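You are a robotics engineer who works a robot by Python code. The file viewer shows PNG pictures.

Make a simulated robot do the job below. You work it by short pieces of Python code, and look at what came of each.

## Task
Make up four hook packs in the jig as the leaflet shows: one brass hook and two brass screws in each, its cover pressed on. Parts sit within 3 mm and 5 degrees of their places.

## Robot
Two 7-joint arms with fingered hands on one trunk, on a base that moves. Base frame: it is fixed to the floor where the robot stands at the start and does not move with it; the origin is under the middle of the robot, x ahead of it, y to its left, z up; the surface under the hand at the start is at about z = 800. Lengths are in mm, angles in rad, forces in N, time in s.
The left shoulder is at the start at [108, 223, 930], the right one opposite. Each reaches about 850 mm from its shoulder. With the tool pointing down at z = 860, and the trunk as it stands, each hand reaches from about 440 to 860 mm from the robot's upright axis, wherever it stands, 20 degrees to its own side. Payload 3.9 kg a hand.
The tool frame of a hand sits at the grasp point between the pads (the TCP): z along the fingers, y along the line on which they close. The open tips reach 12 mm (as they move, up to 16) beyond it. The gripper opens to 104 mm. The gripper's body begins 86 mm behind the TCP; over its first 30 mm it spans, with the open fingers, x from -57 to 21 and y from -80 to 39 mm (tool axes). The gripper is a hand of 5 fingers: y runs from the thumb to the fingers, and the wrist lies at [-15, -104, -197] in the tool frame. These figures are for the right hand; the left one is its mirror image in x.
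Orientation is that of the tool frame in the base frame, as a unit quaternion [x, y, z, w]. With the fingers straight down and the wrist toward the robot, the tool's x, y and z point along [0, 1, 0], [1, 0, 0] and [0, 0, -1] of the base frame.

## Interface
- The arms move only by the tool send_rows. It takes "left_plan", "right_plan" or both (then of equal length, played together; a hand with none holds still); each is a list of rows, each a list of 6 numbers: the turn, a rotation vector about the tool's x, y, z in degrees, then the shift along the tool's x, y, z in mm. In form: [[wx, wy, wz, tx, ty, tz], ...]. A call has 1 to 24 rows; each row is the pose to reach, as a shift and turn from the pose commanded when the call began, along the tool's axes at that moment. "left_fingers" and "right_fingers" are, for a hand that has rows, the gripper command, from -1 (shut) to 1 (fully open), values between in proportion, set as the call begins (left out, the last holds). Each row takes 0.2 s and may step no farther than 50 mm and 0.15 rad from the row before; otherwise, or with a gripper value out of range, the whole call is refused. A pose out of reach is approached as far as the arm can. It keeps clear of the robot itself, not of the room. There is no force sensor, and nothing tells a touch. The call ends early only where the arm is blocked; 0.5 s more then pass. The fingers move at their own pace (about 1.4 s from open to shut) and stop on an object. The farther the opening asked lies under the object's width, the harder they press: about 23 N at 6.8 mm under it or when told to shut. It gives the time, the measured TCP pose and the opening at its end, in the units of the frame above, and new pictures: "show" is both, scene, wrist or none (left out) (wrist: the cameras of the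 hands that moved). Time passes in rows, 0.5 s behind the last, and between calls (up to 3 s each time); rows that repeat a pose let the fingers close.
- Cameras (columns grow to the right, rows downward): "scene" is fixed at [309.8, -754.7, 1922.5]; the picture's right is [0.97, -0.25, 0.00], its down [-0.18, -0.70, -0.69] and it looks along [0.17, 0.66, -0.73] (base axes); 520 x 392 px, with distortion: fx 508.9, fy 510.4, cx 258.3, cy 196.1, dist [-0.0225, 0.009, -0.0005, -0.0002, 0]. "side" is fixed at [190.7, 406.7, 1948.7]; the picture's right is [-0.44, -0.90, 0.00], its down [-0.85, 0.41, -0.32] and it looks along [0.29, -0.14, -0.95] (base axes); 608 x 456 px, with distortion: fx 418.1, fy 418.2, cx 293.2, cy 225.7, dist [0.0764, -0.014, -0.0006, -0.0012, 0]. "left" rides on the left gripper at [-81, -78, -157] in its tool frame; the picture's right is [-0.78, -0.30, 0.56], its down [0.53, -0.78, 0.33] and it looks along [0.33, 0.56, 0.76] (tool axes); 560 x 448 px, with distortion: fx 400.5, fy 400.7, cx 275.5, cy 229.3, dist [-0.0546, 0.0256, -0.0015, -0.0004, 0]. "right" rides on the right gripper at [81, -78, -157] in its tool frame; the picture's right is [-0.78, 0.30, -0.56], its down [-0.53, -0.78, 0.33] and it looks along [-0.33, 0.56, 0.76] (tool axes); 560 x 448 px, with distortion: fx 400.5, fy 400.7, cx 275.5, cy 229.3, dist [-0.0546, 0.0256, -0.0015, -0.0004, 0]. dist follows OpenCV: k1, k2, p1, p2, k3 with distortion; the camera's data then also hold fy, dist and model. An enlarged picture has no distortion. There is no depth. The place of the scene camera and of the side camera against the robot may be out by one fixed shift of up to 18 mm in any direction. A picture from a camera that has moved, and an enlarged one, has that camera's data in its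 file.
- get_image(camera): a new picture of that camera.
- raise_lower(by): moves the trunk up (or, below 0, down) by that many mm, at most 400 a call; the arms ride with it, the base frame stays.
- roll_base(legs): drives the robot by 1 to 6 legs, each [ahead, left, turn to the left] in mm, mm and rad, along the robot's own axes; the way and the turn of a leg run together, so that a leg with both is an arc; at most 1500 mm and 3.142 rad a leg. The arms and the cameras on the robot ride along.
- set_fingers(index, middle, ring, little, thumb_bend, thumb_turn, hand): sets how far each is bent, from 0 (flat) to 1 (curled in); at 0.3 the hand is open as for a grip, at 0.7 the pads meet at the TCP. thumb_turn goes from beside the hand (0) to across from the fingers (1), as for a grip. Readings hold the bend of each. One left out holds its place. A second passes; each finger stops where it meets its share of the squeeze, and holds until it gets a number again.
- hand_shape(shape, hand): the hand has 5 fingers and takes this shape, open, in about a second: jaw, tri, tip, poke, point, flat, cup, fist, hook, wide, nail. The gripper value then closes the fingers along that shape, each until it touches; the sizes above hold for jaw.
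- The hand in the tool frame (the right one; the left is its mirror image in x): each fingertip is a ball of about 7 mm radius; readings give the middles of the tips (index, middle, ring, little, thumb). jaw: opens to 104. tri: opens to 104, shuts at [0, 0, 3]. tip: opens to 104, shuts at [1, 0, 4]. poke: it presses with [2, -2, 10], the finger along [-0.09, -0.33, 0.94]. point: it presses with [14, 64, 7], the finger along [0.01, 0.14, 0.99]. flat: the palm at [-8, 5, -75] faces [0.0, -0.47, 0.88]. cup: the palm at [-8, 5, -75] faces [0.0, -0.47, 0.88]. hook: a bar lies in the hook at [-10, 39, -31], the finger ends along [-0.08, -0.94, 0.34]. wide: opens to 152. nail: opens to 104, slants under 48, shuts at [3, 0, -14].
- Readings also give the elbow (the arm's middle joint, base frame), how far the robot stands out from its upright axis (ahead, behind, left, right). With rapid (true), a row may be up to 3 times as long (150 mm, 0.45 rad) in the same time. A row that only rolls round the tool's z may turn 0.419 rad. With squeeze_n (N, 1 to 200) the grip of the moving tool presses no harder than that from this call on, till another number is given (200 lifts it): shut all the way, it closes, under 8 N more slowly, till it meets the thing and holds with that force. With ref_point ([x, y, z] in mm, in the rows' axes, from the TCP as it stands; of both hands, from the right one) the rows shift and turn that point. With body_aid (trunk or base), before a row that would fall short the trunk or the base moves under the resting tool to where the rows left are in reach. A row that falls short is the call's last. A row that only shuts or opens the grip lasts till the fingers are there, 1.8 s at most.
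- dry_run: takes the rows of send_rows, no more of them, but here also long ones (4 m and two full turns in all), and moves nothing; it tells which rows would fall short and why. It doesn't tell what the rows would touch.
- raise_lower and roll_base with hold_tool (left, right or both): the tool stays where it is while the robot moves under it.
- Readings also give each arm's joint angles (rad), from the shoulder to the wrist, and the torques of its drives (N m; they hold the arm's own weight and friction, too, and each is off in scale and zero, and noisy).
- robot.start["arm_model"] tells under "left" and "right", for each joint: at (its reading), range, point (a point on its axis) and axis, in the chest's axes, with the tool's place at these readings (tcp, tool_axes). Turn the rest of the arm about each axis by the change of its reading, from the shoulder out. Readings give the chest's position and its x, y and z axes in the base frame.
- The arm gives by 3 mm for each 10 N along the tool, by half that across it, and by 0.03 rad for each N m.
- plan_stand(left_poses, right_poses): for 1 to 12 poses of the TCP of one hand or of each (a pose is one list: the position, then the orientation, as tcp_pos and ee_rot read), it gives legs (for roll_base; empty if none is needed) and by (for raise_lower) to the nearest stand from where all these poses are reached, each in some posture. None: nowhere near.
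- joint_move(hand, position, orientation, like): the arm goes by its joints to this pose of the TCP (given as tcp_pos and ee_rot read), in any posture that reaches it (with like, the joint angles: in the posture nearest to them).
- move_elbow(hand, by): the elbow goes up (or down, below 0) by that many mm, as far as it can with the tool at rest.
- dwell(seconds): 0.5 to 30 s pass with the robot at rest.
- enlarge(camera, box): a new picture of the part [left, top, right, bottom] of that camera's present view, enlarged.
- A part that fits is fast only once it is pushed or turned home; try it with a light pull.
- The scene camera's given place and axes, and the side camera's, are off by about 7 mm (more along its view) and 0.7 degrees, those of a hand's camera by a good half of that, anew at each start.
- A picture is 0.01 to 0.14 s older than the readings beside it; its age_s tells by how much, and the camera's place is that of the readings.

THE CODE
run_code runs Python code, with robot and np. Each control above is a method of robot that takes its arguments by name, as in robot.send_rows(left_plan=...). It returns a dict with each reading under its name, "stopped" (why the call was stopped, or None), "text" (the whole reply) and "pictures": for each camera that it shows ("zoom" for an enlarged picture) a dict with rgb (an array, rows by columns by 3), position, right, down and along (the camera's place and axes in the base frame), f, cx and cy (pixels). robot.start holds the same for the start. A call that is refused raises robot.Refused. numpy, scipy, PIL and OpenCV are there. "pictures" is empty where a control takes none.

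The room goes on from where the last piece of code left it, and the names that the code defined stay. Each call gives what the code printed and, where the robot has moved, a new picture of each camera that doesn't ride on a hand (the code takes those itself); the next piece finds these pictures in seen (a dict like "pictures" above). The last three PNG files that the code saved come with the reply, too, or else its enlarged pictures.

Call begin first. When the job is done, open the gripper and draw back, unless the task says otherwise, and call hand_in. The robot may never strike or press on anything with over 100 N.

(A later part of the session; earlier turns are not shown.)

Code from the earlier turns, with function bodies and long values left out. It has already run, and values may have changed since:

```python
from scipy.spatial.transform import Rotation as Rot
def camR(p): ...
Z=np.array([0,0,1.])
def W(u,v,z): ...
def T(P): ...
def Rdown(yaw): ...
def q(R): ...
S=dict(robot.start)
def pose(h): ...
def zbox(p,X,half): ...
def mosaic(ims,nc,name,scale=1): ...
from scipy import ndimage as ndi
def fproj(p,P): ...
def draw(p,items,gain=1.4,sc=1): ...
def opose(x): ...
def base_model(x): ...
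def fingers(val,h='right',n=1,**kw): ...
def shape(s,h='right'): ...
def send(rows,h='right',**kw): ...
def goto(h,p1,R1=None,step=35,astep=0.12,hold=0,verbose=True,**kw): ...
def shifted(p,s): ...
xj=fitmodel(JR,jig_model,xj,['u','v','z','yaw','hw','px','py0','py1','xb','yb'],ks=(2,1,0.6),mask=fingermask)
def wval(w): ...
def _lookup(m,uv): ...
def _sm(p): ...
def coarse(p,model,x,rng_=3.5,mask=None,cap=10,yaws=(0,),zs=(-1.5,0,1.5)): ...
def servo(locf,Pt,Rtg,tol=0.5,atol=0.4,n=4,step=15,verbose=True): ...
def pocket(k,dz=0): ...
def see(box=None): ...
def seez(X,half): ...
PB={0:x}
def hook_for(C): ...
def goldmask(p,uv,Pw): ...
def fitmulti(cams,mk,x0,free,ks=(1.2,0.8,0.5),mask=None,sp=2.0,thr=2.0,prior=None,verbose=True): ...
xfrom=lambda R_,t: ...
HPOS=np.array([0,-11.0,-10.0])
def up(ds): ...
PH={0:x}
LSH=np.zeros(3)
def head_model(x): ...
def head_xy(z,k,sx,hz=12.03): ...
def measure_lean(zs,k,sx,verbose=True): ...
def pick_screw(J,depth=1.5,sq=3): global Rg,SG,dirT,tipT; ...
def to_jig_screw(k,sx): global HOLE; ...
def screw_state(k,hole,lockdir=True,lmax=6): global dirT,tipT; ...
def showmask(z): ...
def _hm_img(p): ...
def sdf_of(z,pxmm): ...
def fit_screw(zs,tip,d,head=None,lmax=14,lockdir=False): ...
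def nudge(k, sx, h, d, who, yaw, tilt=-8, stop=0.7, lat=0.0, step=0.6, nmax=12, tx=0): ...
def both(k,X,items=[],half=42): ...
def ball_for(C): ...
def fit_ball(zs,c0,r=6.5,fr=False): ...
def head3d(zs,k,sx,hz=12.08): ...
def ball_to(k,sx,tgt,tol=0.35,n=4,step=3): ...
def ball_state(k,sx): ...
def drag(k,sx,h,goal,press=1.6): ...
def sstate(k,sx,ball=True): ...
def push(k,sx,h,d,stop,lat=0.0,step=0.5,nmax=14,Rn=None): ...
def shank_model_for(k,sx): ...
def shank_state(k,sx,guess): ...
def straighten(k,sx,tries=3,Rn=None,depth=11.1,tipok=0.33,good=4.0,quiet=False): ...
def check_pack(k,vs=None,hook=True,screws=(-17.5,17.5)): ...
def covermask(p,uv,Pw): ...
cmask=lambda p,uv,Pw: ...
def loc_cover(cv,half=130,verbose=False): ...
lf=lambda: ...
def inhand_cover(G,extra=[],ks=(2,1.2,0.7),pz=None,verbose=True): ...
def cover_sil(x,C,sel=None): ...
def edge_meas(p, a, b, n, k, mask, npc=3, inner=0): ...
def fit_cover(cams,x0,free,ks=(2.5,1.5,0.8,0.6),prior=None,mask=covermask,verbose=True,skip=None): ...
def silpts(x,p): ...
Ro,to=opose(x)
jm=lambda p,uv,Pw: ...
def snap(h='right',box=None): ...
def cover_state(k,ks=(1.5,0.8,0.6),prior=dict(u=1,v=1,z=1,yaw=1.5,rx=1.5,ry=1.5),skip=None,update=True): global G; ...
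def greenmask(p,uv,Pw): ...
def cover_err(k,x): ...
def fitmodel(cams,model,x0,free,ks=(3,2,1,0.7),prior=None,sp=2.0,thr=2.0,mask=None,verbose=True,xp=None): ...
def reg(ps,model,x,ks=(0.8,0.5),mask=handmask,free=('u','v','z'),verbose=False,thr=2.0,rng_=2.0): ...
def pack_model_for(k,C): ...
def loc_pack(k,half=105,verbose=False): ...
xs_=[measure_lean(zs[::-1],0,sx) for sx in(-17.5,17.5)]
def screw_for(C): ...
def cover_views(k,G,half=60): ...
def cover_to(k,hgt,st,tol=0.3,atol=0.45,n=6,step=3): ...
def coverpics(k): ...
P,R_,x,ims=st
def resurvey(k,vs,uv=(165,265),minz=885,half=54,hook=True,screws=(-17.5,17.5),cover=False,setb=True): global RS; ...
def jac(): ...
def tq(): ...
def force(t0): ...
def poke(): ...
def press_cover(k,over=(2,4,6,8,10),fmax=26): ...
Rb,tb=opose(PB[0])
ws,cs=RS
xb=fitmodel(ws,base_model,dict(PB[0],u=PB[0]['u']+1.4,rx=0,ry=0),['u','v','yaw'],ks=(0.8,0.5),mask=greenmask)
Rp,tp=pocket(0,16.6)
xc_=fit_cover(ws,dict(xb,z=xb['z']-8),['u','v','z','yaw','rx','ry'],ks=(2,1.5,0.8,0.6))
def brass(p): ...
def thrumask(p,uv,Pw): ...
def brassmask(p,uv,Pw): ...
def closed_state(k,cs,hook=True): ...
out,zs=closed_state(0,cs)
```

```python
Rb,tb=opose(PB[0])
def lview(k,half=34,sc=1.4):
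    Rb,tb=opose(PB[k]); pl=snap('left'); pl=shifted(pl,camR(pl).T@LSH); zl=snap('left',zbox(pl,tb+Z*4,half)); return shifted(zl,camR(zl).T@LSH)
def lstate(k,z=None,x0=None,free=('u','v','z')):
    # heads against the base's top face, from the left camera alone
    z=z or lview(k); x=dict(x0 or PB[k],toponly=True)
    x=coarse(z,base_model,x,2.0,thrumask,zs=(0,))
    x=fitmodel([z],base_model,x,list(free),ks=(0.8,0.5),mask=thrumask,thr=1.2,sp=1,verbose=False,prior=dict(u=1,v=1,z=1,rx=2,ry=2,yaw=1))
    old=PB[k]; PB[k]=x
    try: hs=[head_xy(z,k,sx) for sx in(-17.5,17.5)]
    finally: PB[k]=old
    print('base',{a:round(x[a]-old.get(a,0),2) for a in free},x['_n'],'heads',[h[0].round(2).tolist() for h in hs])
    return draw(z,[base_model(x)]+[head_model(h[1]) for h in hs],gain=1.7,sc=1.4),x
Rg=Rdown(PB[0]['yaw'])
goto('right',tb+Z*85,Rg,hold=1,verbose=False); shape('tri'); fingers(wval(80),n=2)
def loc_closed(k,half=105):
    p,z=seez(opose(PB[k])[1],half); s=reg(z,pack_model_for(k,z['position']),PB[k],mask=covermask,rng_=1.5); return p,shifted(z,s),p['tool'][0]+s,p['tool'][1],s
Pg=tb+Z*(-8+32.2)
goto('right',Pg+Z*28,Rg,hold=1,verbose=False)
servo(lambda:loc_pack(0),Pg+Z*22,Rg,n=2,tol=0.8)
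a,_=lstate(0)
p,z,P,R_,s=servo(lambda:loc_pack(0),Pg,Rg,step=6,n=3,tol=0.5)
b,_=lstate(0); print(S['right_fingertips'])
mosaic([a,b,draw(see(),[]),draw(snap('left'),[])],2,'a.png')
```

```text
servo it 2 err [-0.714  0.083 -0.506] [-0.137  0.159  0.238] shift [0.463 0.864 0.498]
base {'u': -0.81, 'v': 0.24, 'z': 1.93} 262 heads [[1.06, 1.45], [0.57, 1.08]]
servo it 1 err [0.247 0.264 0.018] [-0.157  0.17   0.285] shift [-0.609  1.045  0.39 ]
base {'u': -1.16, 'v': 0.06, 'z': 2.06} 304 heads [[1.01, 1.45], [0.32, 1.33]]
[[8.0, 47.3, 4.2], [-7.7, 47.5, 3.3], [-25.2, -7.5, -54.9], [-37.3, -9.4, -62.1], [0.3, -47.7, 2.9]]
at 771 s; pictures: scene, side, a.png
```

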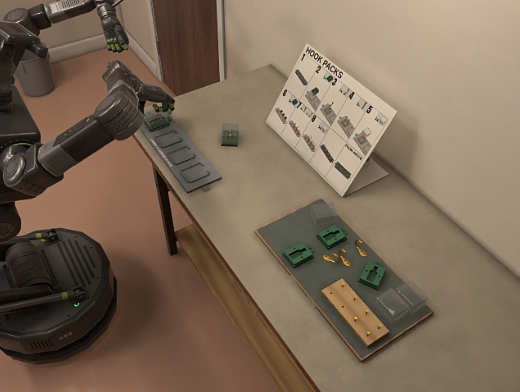

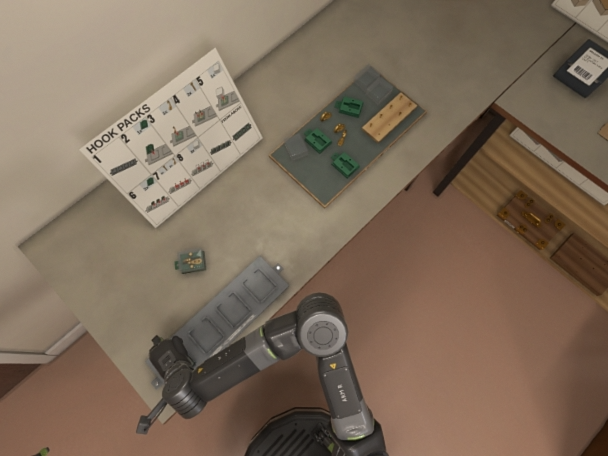

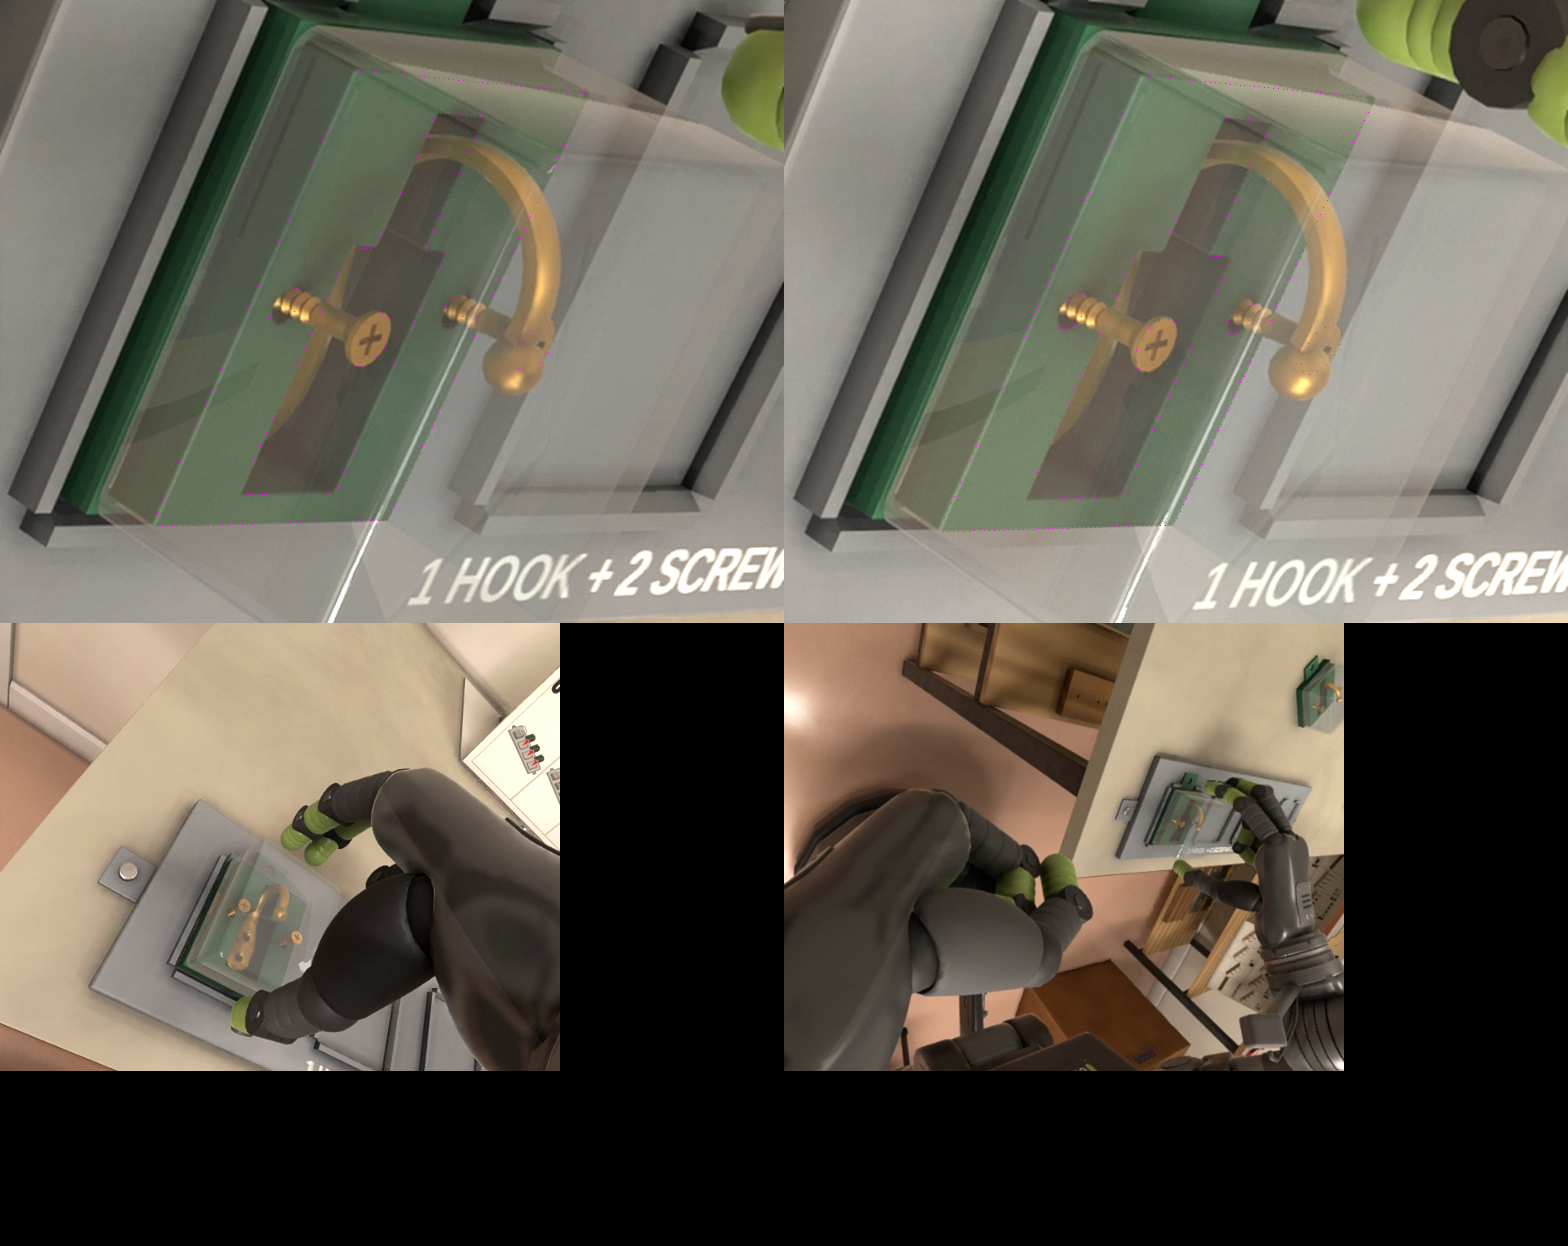

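```python
fingers(wval(70),n=3,squeeze_n=3); print(S['right_fingertips'],S['right_gripper_width'])
a,_=lstate(0)
fingers(wval(61.5),n=6,squeeze_n=3); print(S['right_fingertips'],S['right_gripper_width'])
b,_=lstate(0)
fingers(wval(61.5),n=4,squeeze_n=10); print(S['right_fingertips'],S['right_gripper_width'])
c,_=lstate(0)
mosaic([a,b,c,draw(see([150,215,330,359]),[],gain=1.7,sc=1.4)],2,'a.png')
```

```text
[[8.6, 41.8, 3.6], [-8.6, 42.5, 4.3], [-25.2, -7.5, -54.9], [-36.7, -7.7, -61.7], [0.3, -42.8, 2.9]] 70.3
base {'u': -0.83, 'v': 0.15, 'z': 1.91} 280 heads [[0.99, 1.46], [0.28, 1.36]]
[[7.8, 39.3, 3.7], [-9.9, 38.1, 4.3], [-25.0, -6.4, -60.2], [-36.3, -7.5, -65.7], [0.2, -40.1, 3.4]] 63.8
base {'u': -0.48, 'v': 1.24, 'z': 2.85} 237 heads [[1.0, 1.53], [0.14, 1.5]]
[[8.7, 38.4, 4.5], [-8.0, 37.8, 4.3], [-25.1, -6.5, -62.2], [-35.8, -7.0, -68.3], [0.2, -40.1, 3.4]] 62.9
base {'u': -0.49, 'v': 1.1, 'z': 2.83} 264 heads [[0.98, 1.54], [0.09, 1.52]]
at 776 s; pictures: scene, side, a.png
```

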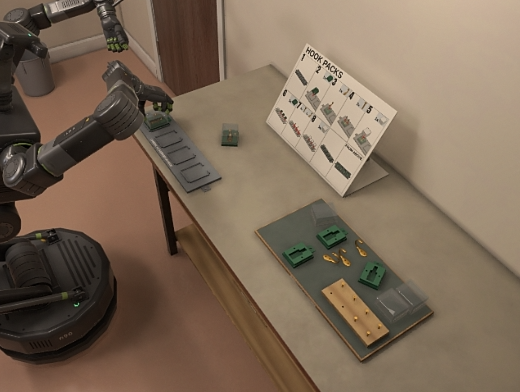

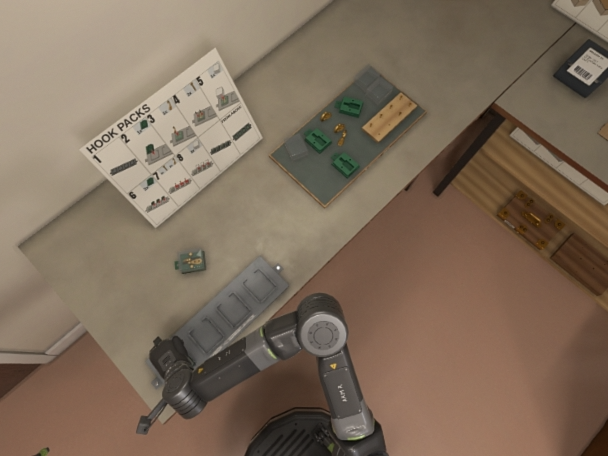

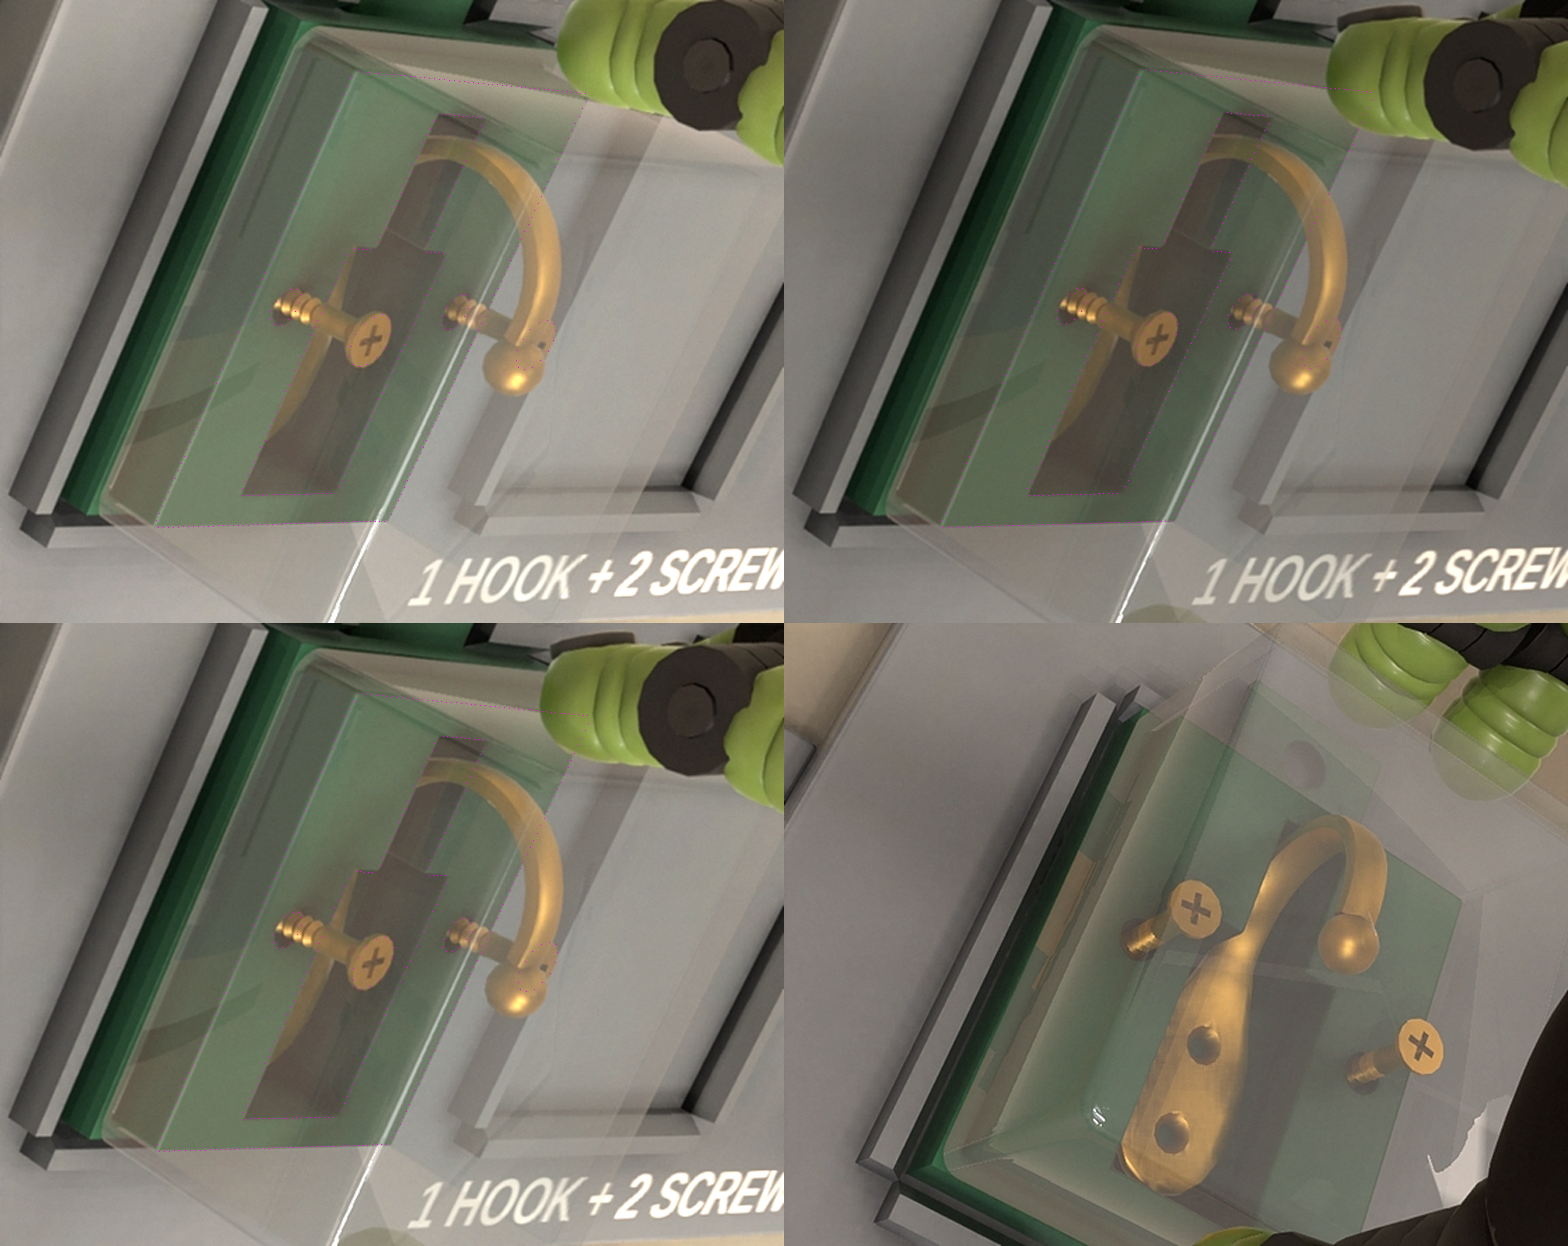

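```python
a,_=lstate(0); t0=tq()
up((0.5,1,1.5,1.5,1.5)); b,_=lstate(0); print(force(t0))
mosaic([a,b],2,'a.png')
```

```text
base {'u': -0.46, 'v': 1.19, 'z': 2.89} 259 heads [[0.98, 1.54], [0.07, 1.54]]
base {'u': -0.7, 'v': 1.14, 'z': 4.32} 252 heads [[0.98, 1.68], [0.2, 1.34]]
[ 0.642 -0.112 -0.665]
at 777 s; pictures: scene, side, a.png
```

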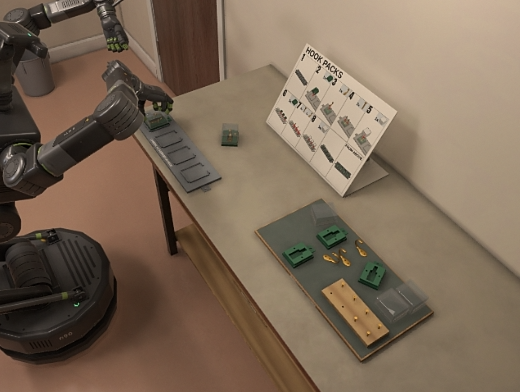

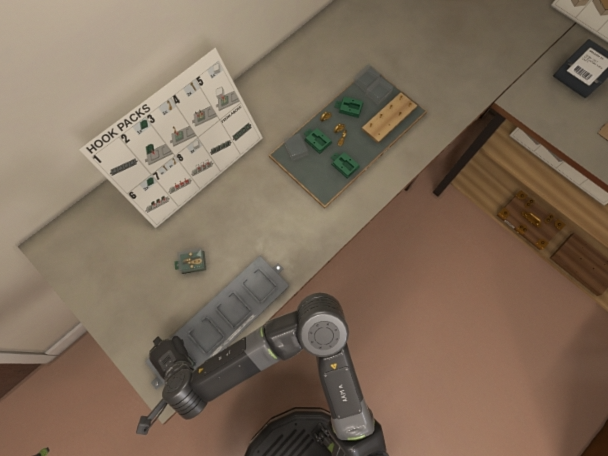

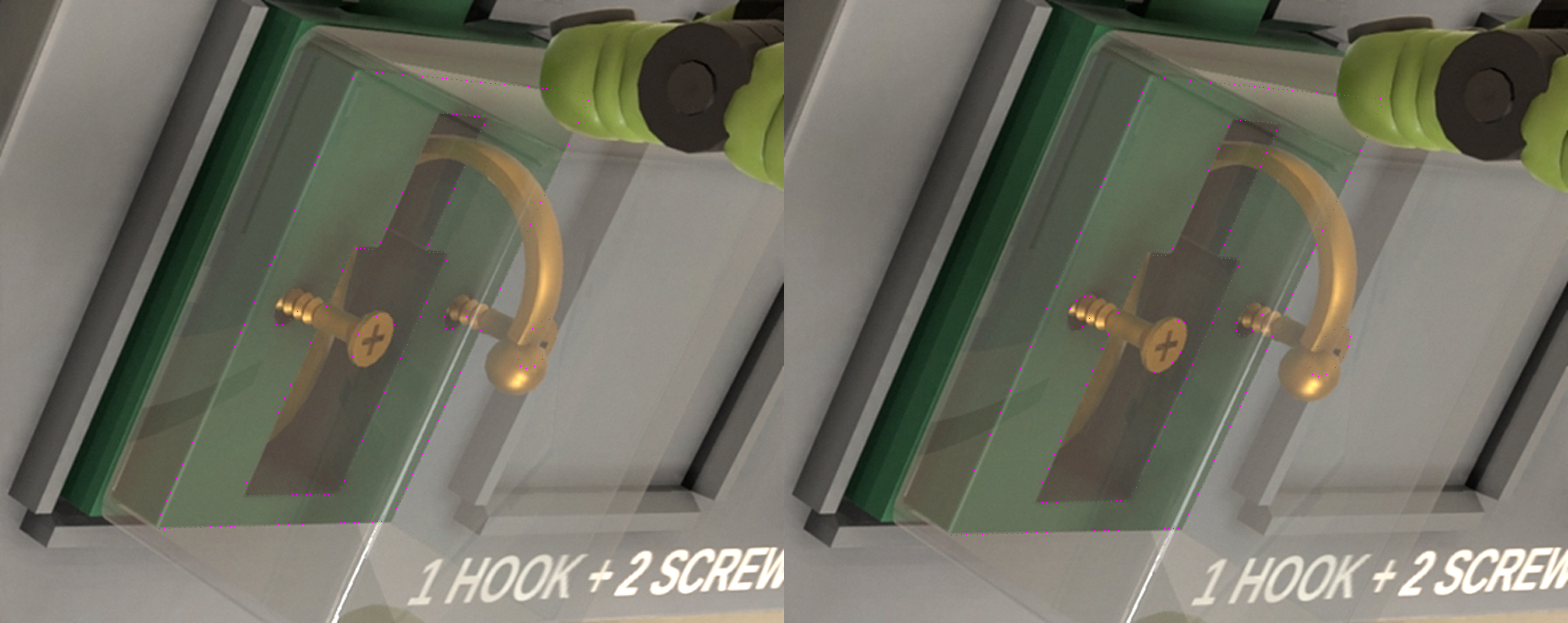

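```python
Rb,tb=opose(PB[0]); TILT=np.zeros(2)
def tiltpack(k,dx,dy=0,piv=(0,-20,-16),n=3):
    global TILT
    Rb,tb=opose(PB[k]); P,R_=pose('right'); Rr=Rot.from_rotvec(Rb@np.radians([dx,dy,0])).as_matrix(); c=tb+Rb@np.array(piv)
    P1=c+Rr@(P-c); rv=np.degrees(R_.T@(Rb@np.radians([dx,dy,0]))); d=R_.T@(P1-P)
    send([[*map(float,rv*f),*map(float,d*f)] for f in list(np.linspace(0,1,n+1)[1:])+[1,1]]); TILT+=[dx,dy]
def pstate(k):
    Rb,tb=opose(PB[k]); x0=xfrom(Rot.from_rotvec(Rb@np.radians([*TILT,0])).as_matrix()@Rb,tb+Z*3.5)
    print('tilt',TILT,end=' '); return lstate(k,x0=x0,free=('u','v','z','rx','ry'))
ims=[]
for i in range(3):
    tiltpack(0,0.6); a,x=pstate(0); ims.append(a)
mosaic(ims,2,'a.png')
```

```text
tilt [0.6 0. ] base {'u': -0.62, 'v': 0.87, 'z': 3.7, 'rx': 0.09, 'ry': -0.25} 261 heads [[1.01, 1.5], [0.14, 1.5]]
tilt [1.2 0. ] base {'u': -0.57, 'v': 0.48, 'z': 4.39, 'rx': 1.0, 'ry': -0.31} 226 heads [[0.89, 1.43], [0.24, 1.36]]
tilt [1.8 0. ] base {'u': -0.28, 'v': 0.38, 'z': 4.75, 'rx': 1.76, 'ry': 0.37} 229 heads [[-1.27, -0.49], [1.31, 1.59]]
at 780 s; pictures: scene, side, a.png
```

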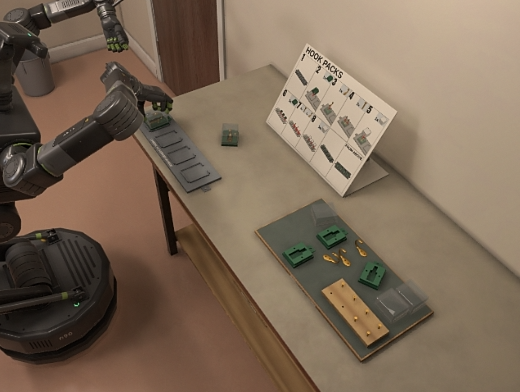

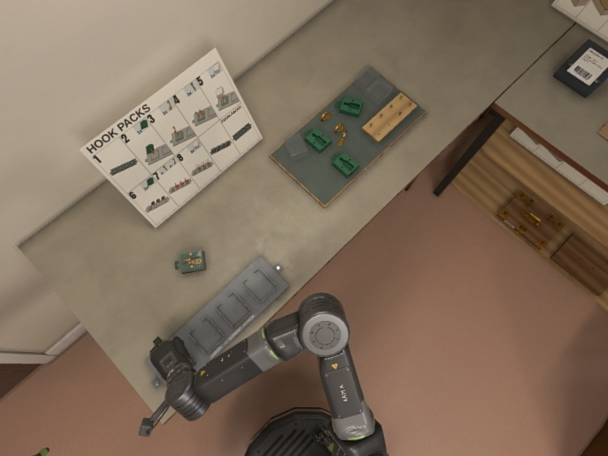

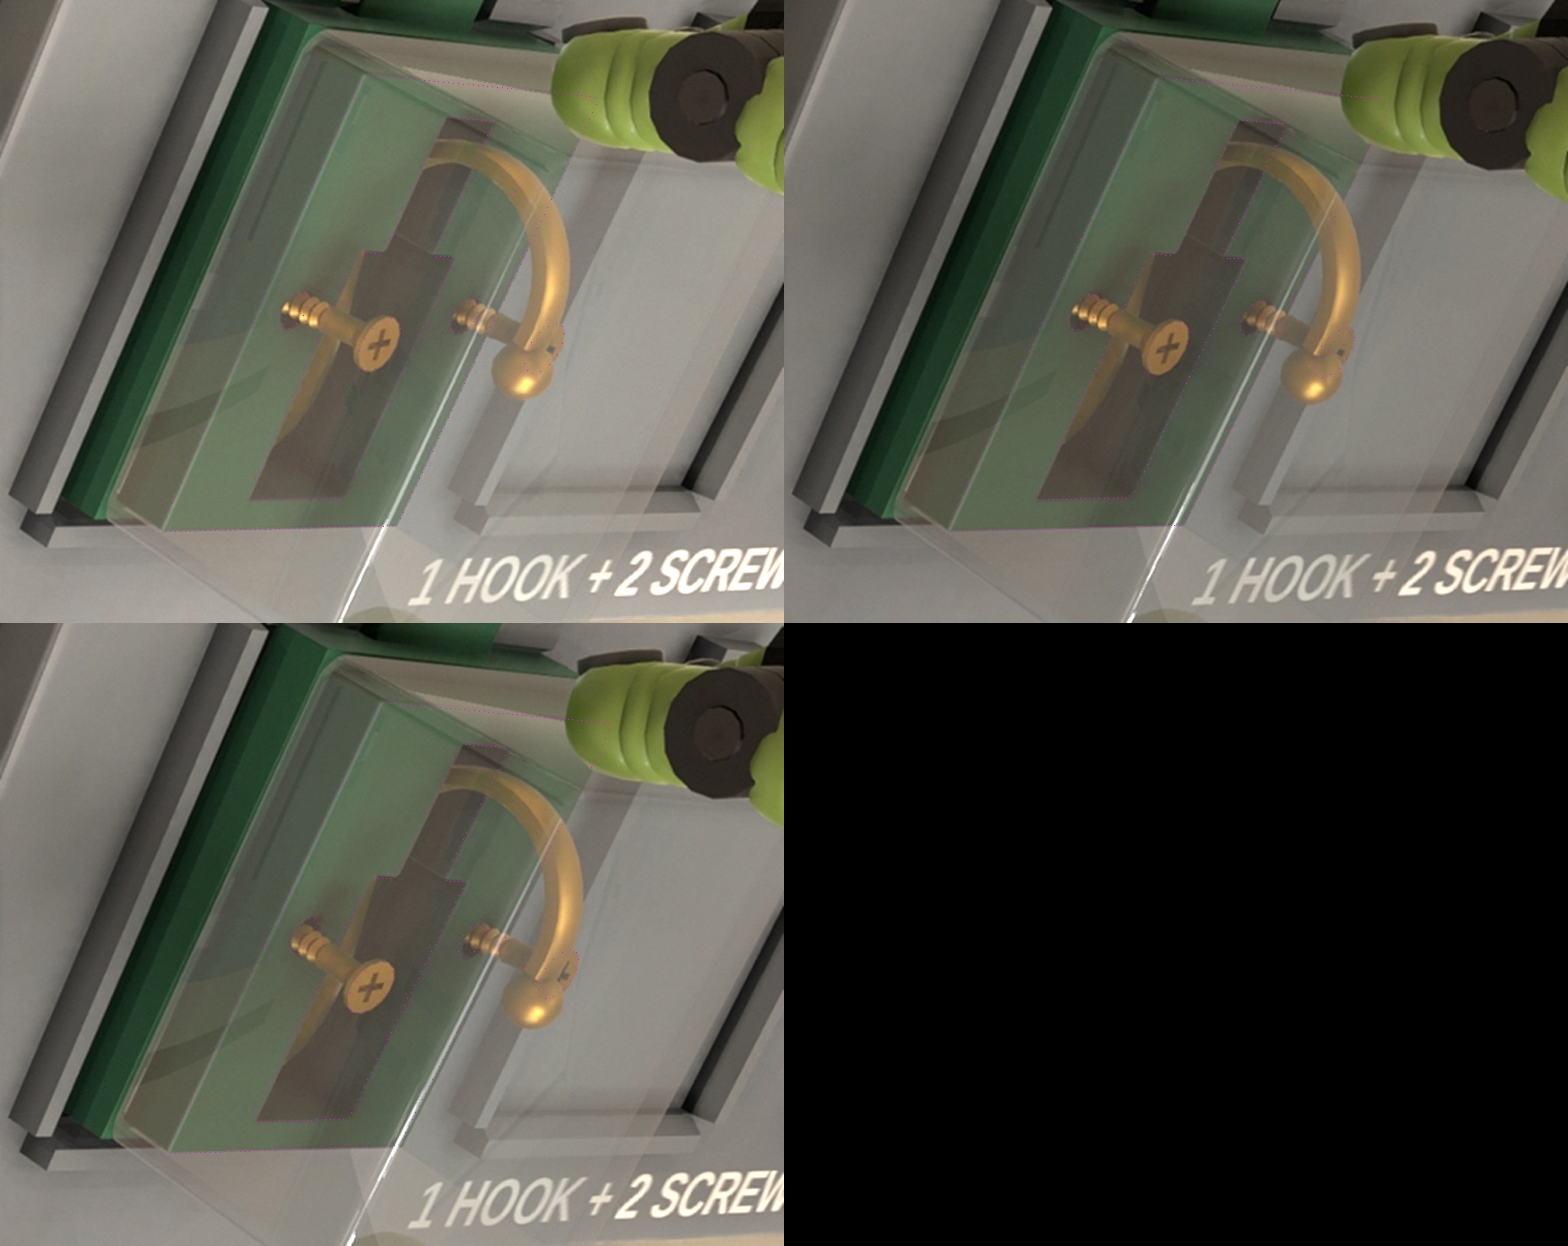

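```python
def screws_in(zs,xs,verbose=True):
    # zs: pictures, xs: the base pose as fitted in each; move all pictures into the frame of the first base pose
    Rb,tb=opose(xs[0]); z2=[]
    for z,x in zip(zs,xs):
        Ri,ti=opose(x); M=Rb@Ri.T; y=dict(z); y['position']=M@(np.array(z['position'])-ti)+tb
        for a in('right','down','along'): y[a]=M@np.array(z[a])
        z2.append(y)
    old=PB.get('t'); PB['t']=xs[0]; res=[]; ims=[]
    for sx in(-17.5,17.5):
        H=tb+Rb@[sx,0,0]; hs=np.array([head_xy(z,'t',sx)[0] for z in z2]); h=np.median(hs,0)
        x=xfrom(Rb@Rot.from_rotvec([-h[1]/20,h[0]/20,0]).as_matrix(),H+Rb@np.r_[h,12.03]); x.update(r=1.57,r2=1.64,hr=3.48)
        x=fitmulti(z2,screw_for,x,['u','v','z','rx','ry'],ks=(0.6,0.4),mask=brassmask,sp=0.25,verbose=False); Ro,to=opose(x); n=Rb.T@Ro[:,2]
        res.append((Rb.T@(to-H),np.degrees(n[:2])))
        if verbose: print('  screw',sx,'head',(Rb.T@(to-H)).round(2),'lean',np.degrees(n[:2]).round(1),'= %.1f'%np.degrees(np.arccos(n[2])),'tip',(Rb.T@(to-Ro[:,2]*24-H))[:2].round(2),'heads',hs.round(1).tolist())
        for z in z2:
            sc=24/(z['f']/np.linalg.norm(z['position']-H)); im=draw(z,[screw_for(z['position'])(x),base_model(dict(xs[0],toponly=True))],gain=1.7,sc=sc); uv=fproj(z,np.array([tb+Rb@[sx,0,6]]))[0]*sc
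            x0,y0=int(uv[0]-200),int(uv[1]-190); ims.append(np.ascontiguousarray(np.pad(im,((300,300),(300,300),(0,0)))[y0+300:y0+680,x0+300:x0+700]))
    return res,ims
def fit_top(z,x0,free=('u','v','z'),rng=2.0,pr=1.0):
    x=coarse(z,base_model,dict(x0,toponly=True),rng,thrumask,zs=(0,))
    return fitmodel([z],base_model,x,list(free),ks=(0.8,0.5),mask=thrumask,thr=1.2,sp=1,verbose=False,prior=dict(u=pr,v=pr,z=pr,rx=2,ry=2,yaw=1))
def held_state(k,dz=2.0):
    Rb,tb=opose(PB[k]); x0=xfrom(Rot.from_rotvec(Rb@np.radians([*TILT,0])).as_matrix()@Rb,tb+Z*dz)
    zl=lview(k); p=see(); zr=see(zbox(p,tb+Z*5,50))
    xl=fit_top(zl,dict(x0,z=x0['z']+2),('u','v','z','rx','ry')); xr=fit_top(zr,x0,('u','v','z','rx','ry'),rng=3)
    print('tilt',TILT.round(2),'L',[round(xl[a],2) for a in('rx','ry','_n')],'R',[round(xr[a]-PB[k].get(a,0),2) for a in('u','v','z','rx','ry','_n')])
    return screws_in([zr,zl],[xr,xl])
send([[0]*6]*5)
res,ims=held_state(0); mosaic(ims,4,'a.png')
```

```text
tilt [1.8 0. ] L [1.92, 0.72, 249] R [0.28, -1.73, 1.78, 2.16, 0.47, 170]
  screw -17.5 head [-1.67 -0.28 12.24] lean [-5.2 -1. ] = 5.3 tip [0.52 0.14] heads [[-1.6, -0.2], [-1.3, -0.4]]
  screw 17.5 head [ 1.14  1.67 12.07] lean [1.1 5.6] = 5.7 tip [ 0.68 -0.66] heads [[1.2, 1.7], [1.2, 1.4]]
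at 782 s; pictures: scene, side, a.png
```

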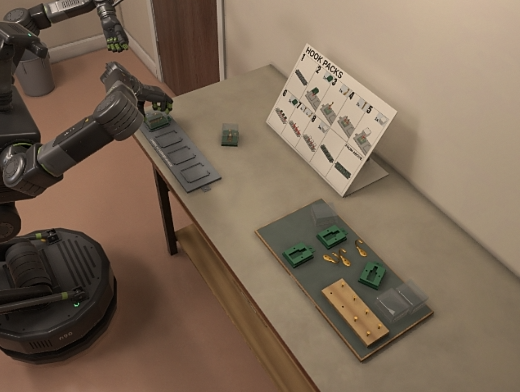

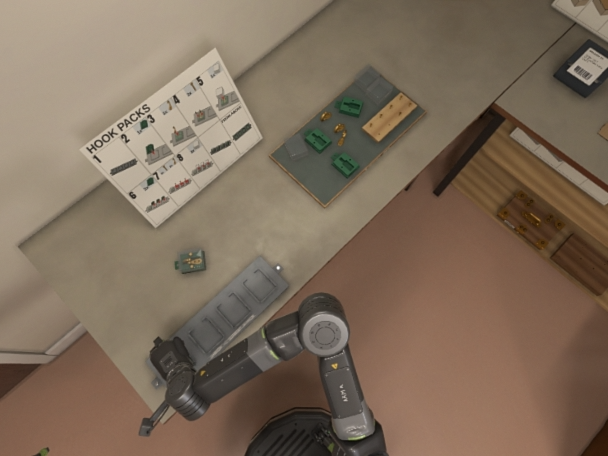

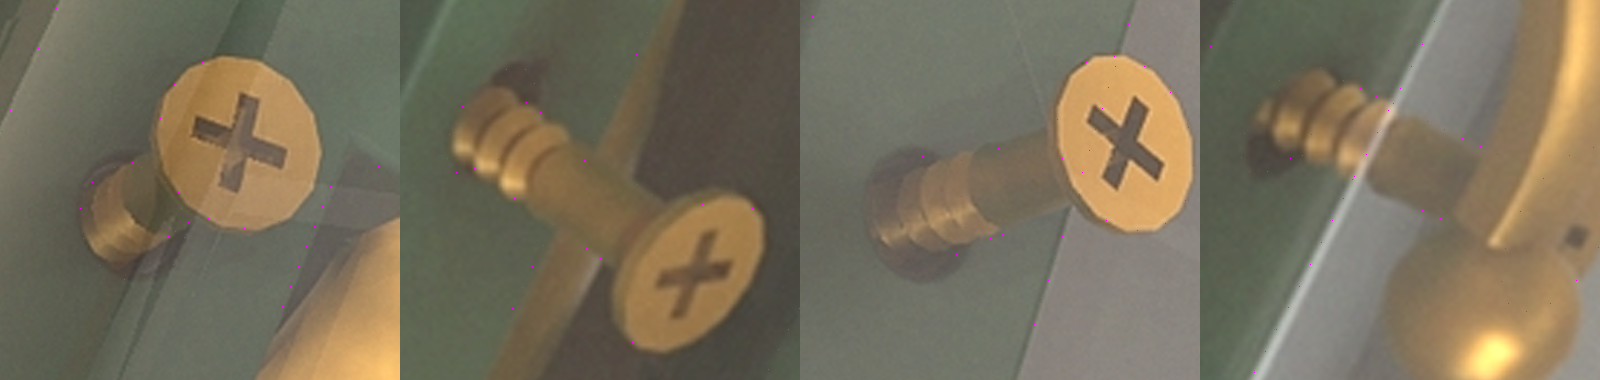

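```python
ims=[]
for i in range(4):
    tiltpack(0,0.3,0.45,piv=(20,-30,-16),n=3); send([[0]*6]*2); res,im=held_state(0); 
    if max(np.linalg.norm(r[1]) for r in res)<3.5: break
mosaic(im+[draw(lview(0,48),[],gain=1.7)],3,'a.png')
```

```text
tilt [2.1  0.45] L [1.91, 0.81, 234] R [-0.44, -1.79, 3.04, 2.2, 0.47, 218]
  screw -17.5 head [-1.65 -0.47 12.21] lean [-5.5 -1.6] = 5.8 tip [0.67 0.19] heads [[-1.7, -0.5], [-1.4, -0.5]]
  screw 17.5 head [ 1.15  1.89 11.84] lean [1.1 5.8] = 5.9 tip [ 0.69 -0.53] heads [[1.1, 1.8], [1.6, 1.4]]
tilt [2.4 0.9] L [2.19, 0.53, 262] R [-0.76, -1.42, 3.06, 2.49, 0.69, 165]
  screw -17.5 head [-1.59 -0.42 12.33] lean [-4.6 -0.8] = 4.7 tip [ 0.33 -0.08] heads [[-1.5, -0.3], [-1.0, -0.6]]
  screw 17.5 head [ 1.43  1.86 11.62] lean [2.5 6.1] = 6.6 tip [ 0.38 -0.69] heads [[1.2, 1.7], [0.7, 0.9]]
tilt [2.7  1.35] L [2.43, 0.92, 248] R [-0.41, -2.25, 3.0, 2.81, 0.94, 178]
  screw -17.5 head [-1.67 -0.39 12.31] lean [-5. -1.] = 5.1 tip [0.42 0.03] heads [[-1.6, -0.3], [-1.1, -0.5]]
  screw 17.5 head [ 1.27  1.84 11.79] lean [0.5 6.8] = 6.8 tip [ 1.07 -0.99] heads [[1.1, 1.7], [1.1, 1.0]]
tilt [3.  1.8] L [2.93, 2.25, 249] R [-0.61, -2.58, 3.38, 3.44, 2.27, 178]
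  screw -17.5 head [-1.64 -0.36 12.32] lean [-5.  -1.1] = 5.1 tip [0.43 0.08] heads [[-1.5, -0.2], [-1.0, -0.5]]
  screw 17.5 head [ 1.07  1.64 12.17] lean [2.7 5. ] = 5.7 tip [-0.07 -0.46] heads [[1.2, 1.7], [1.3, 0.6]]
at 788 s; pictures: scene, side, a.png
```

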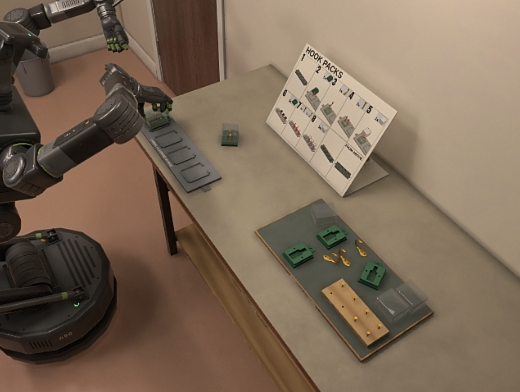

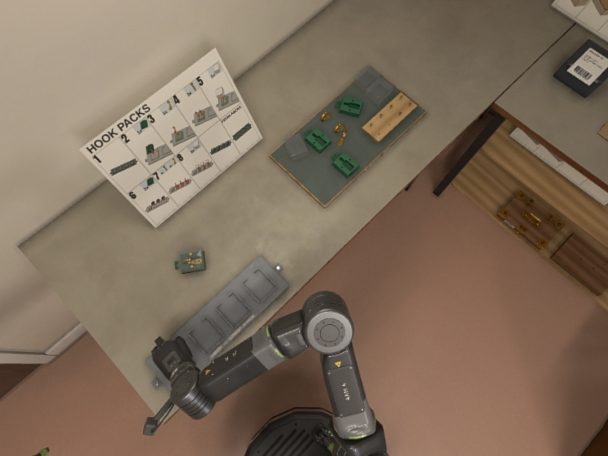

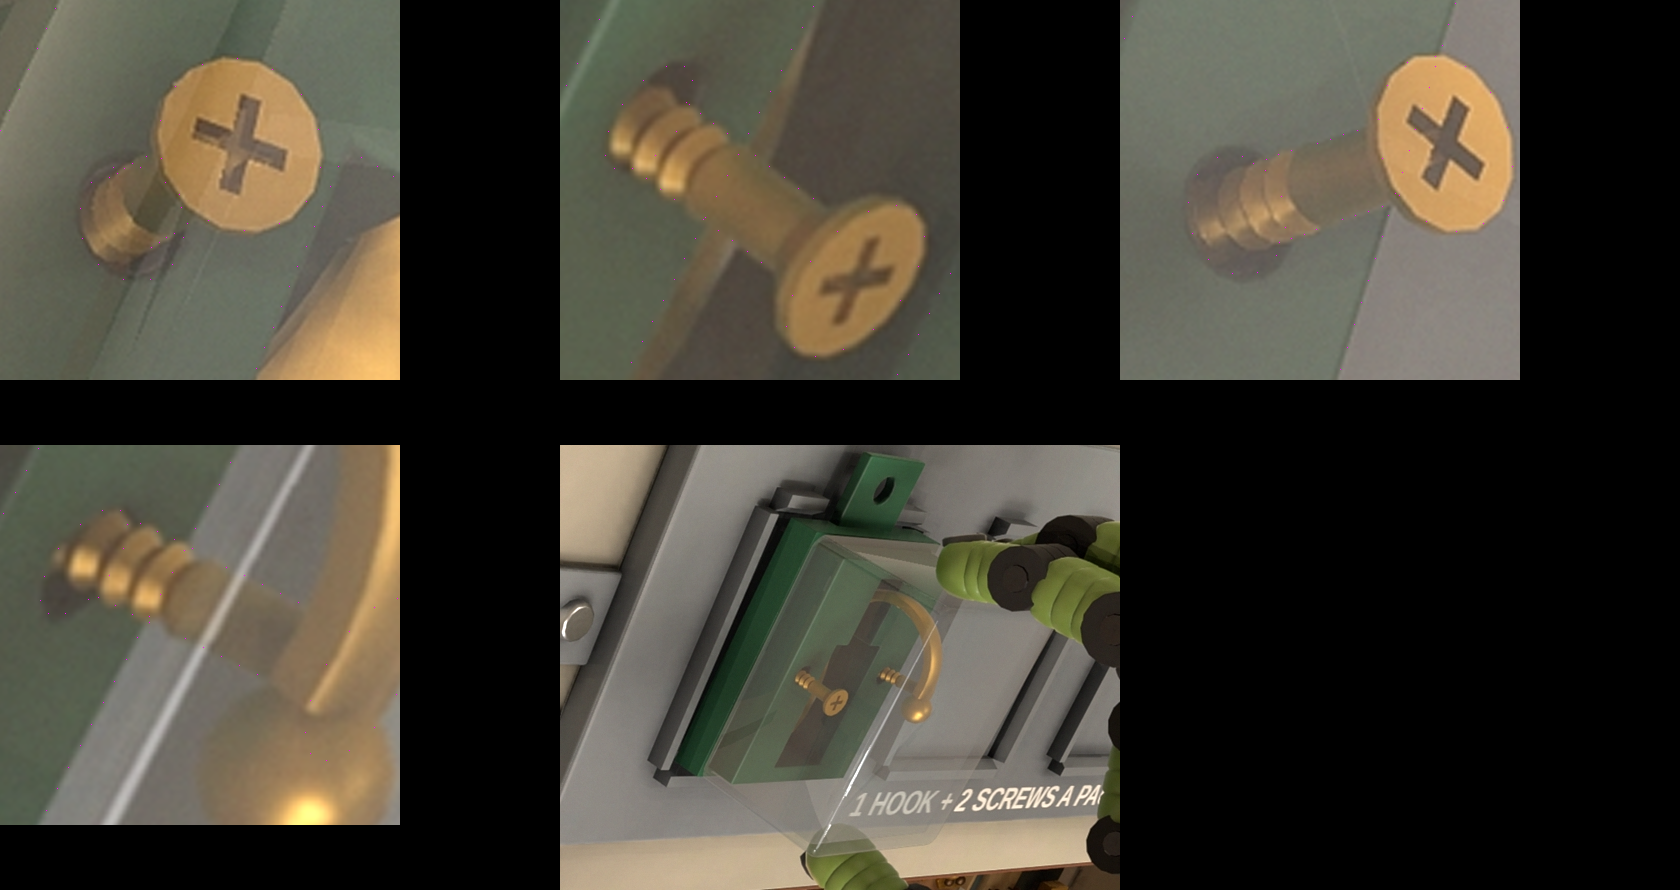

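```python
for i in range(3):
    tiltpack(0,0.45,0.55,piv=(10,-15,-16),n=2); send([[0]*6]*2); res,im=held_state(0,dz=3.5); 
    if max(np.linalg.norm(r[1]) for r in res)<4: break
mosaic(im+[draw(lview(0,48),[],gain=1.7)],3,'a.png')
```

```text
tilt [3.45 2.35] L [2.9, 3.04, 247] R [-1.57, -1.69, 4.71, 3.2, 3.23, 170]
  screw -17.5 head [ 0.6  -0.76 12.35] lean [ 0.2 -1.5] = 1.5 tip [ 0.51 -0.14] heads [[0.7, -0.6], [1.2, -0.9]]
  screw 17.5 head [ 0.85 -0.64 12.48] lean [ 2.3 -1.2] = 2.6 tip [-0.12 -0.13] heads [[1.1, -0.4], [1.6, -1.0]]
at 790 s; pictures: scene, side, a.png
```

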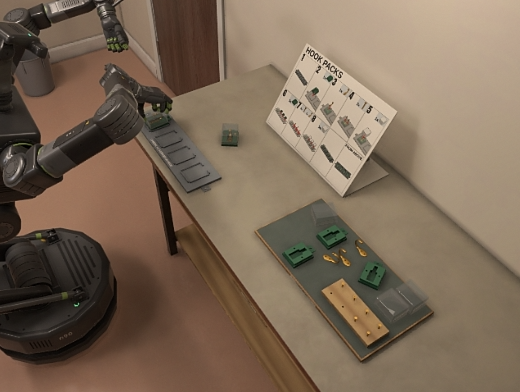

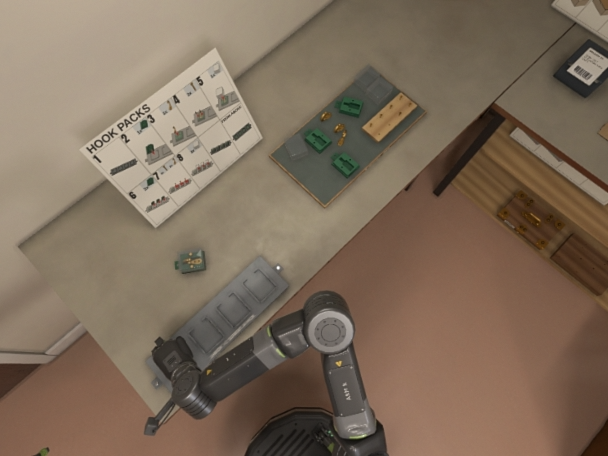

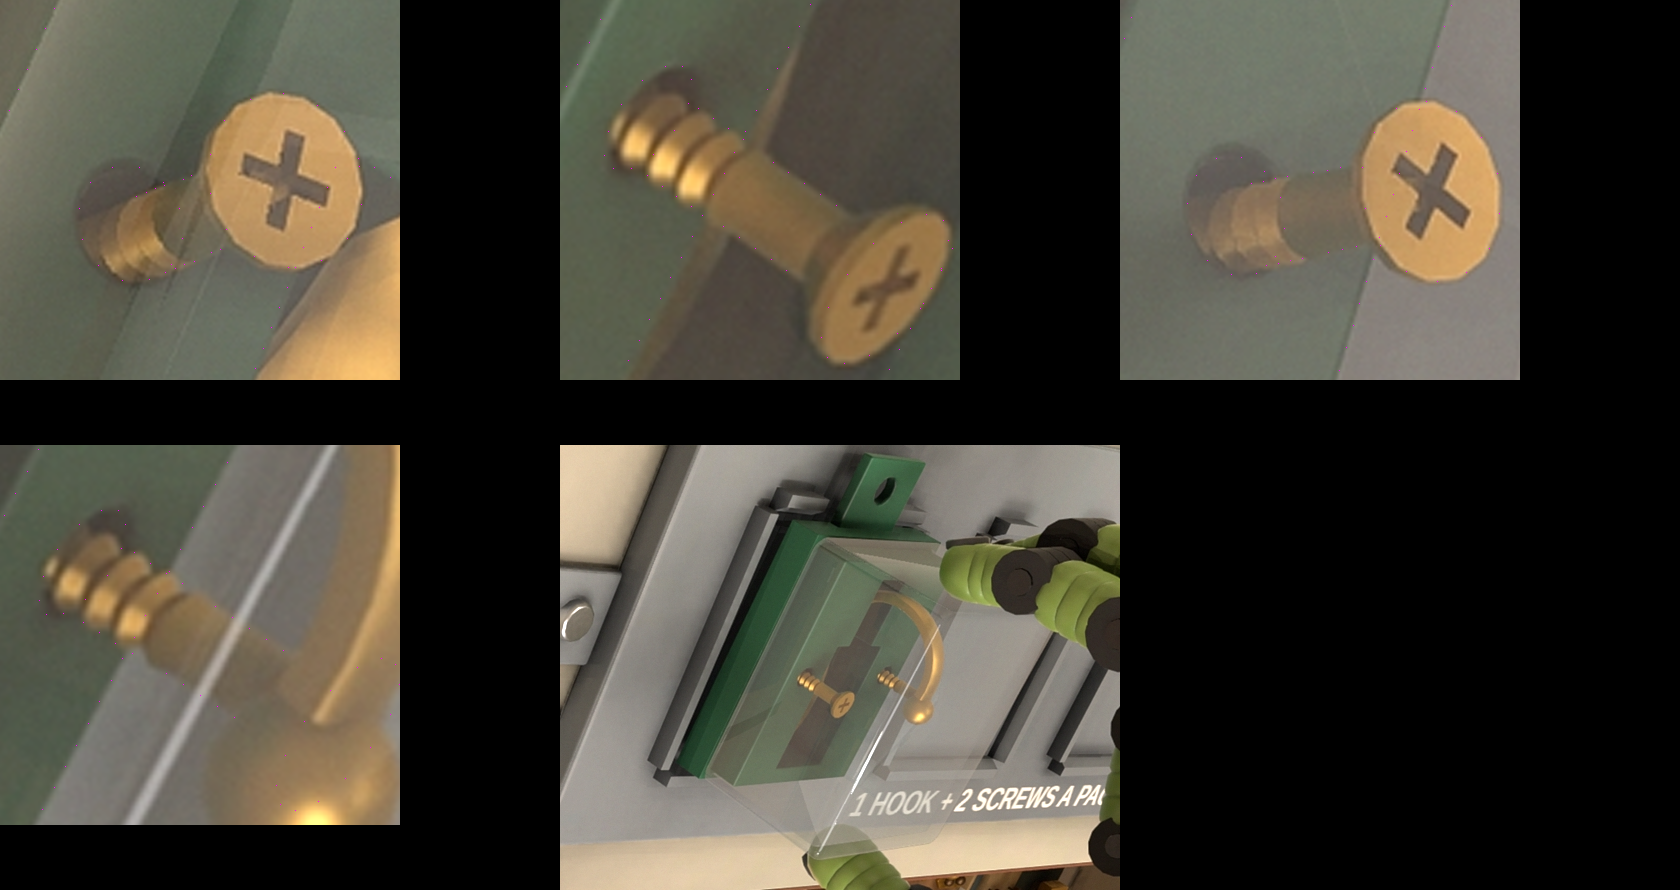

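```python
for i in range(3):
    tiltpack(0,-1.08,-0.85,piv=(8,-12,-16),n=6); res,im=held_state(0,dz=3.0)
mosaic(im+[draw(lview(0,48),[],gain=1.7)],3,'a.png')
```

```text
tilt [2.37 1.5 ] L [1.87, 1.85, 245] R [-1.19, -1.44, 2.98, 2.3, 2.14, 180]
  screw -17.5 head [ 0.56 -0.65 12.39] lean [ 0.2 -1.2] = 1.3 tip [ 0.46 -0.14] heads [[0.7, -0.5], [1.2, -0.8]]
  screw 17.5 head [ 1.22 -0.33 11.88] lean [1.1 1.2] = 1.6 tip [ 0.77 -0.84] heads [[1.1, -0.4], [0.8, -0.2]]
tilt [1.29 0.65] L [1.81, 0.85, 219] R [-0.59, -1.93, 1.61, 2.36, -0.6, 177]
  screw -17.5 head [ 0.58 -0.12 12.26] lean [ 0.2 -0.8] = 0.8 tip [0.48 0.21] heads [[0.7, 0.0], [0.9, -0.2]]
  screw 17.5 head [ 0.79 -1.16 12.96] lean [ 6.9 -5. ] = 8.6 tip [-2.1   0.95] heads [[1.3, -0.7], [1.5, -2.8]]
tilt [ 0.21 -0.2 ] L [0.02, -0.48, 259] R [-0.51, -0.95, 4.03, 0.02, -0.0, 165]
  screw -17.5 head [ 0.22 -0.33 12.29] lean [-1.2 -0.7] = 1.4 tip [ 0.72 -0.03] heads [[0.3, -0.3], [0.8, -0.4]]
  screw 17.5 head [-0.62 -1.4  12.25] lean [ 1.4 -8.3] = 8.5 tip [-1.21  2.08] heads [[-1.2, 0.4], [0.4, -2.5]]
at 795 s; pictures: scene, side, a.png
```

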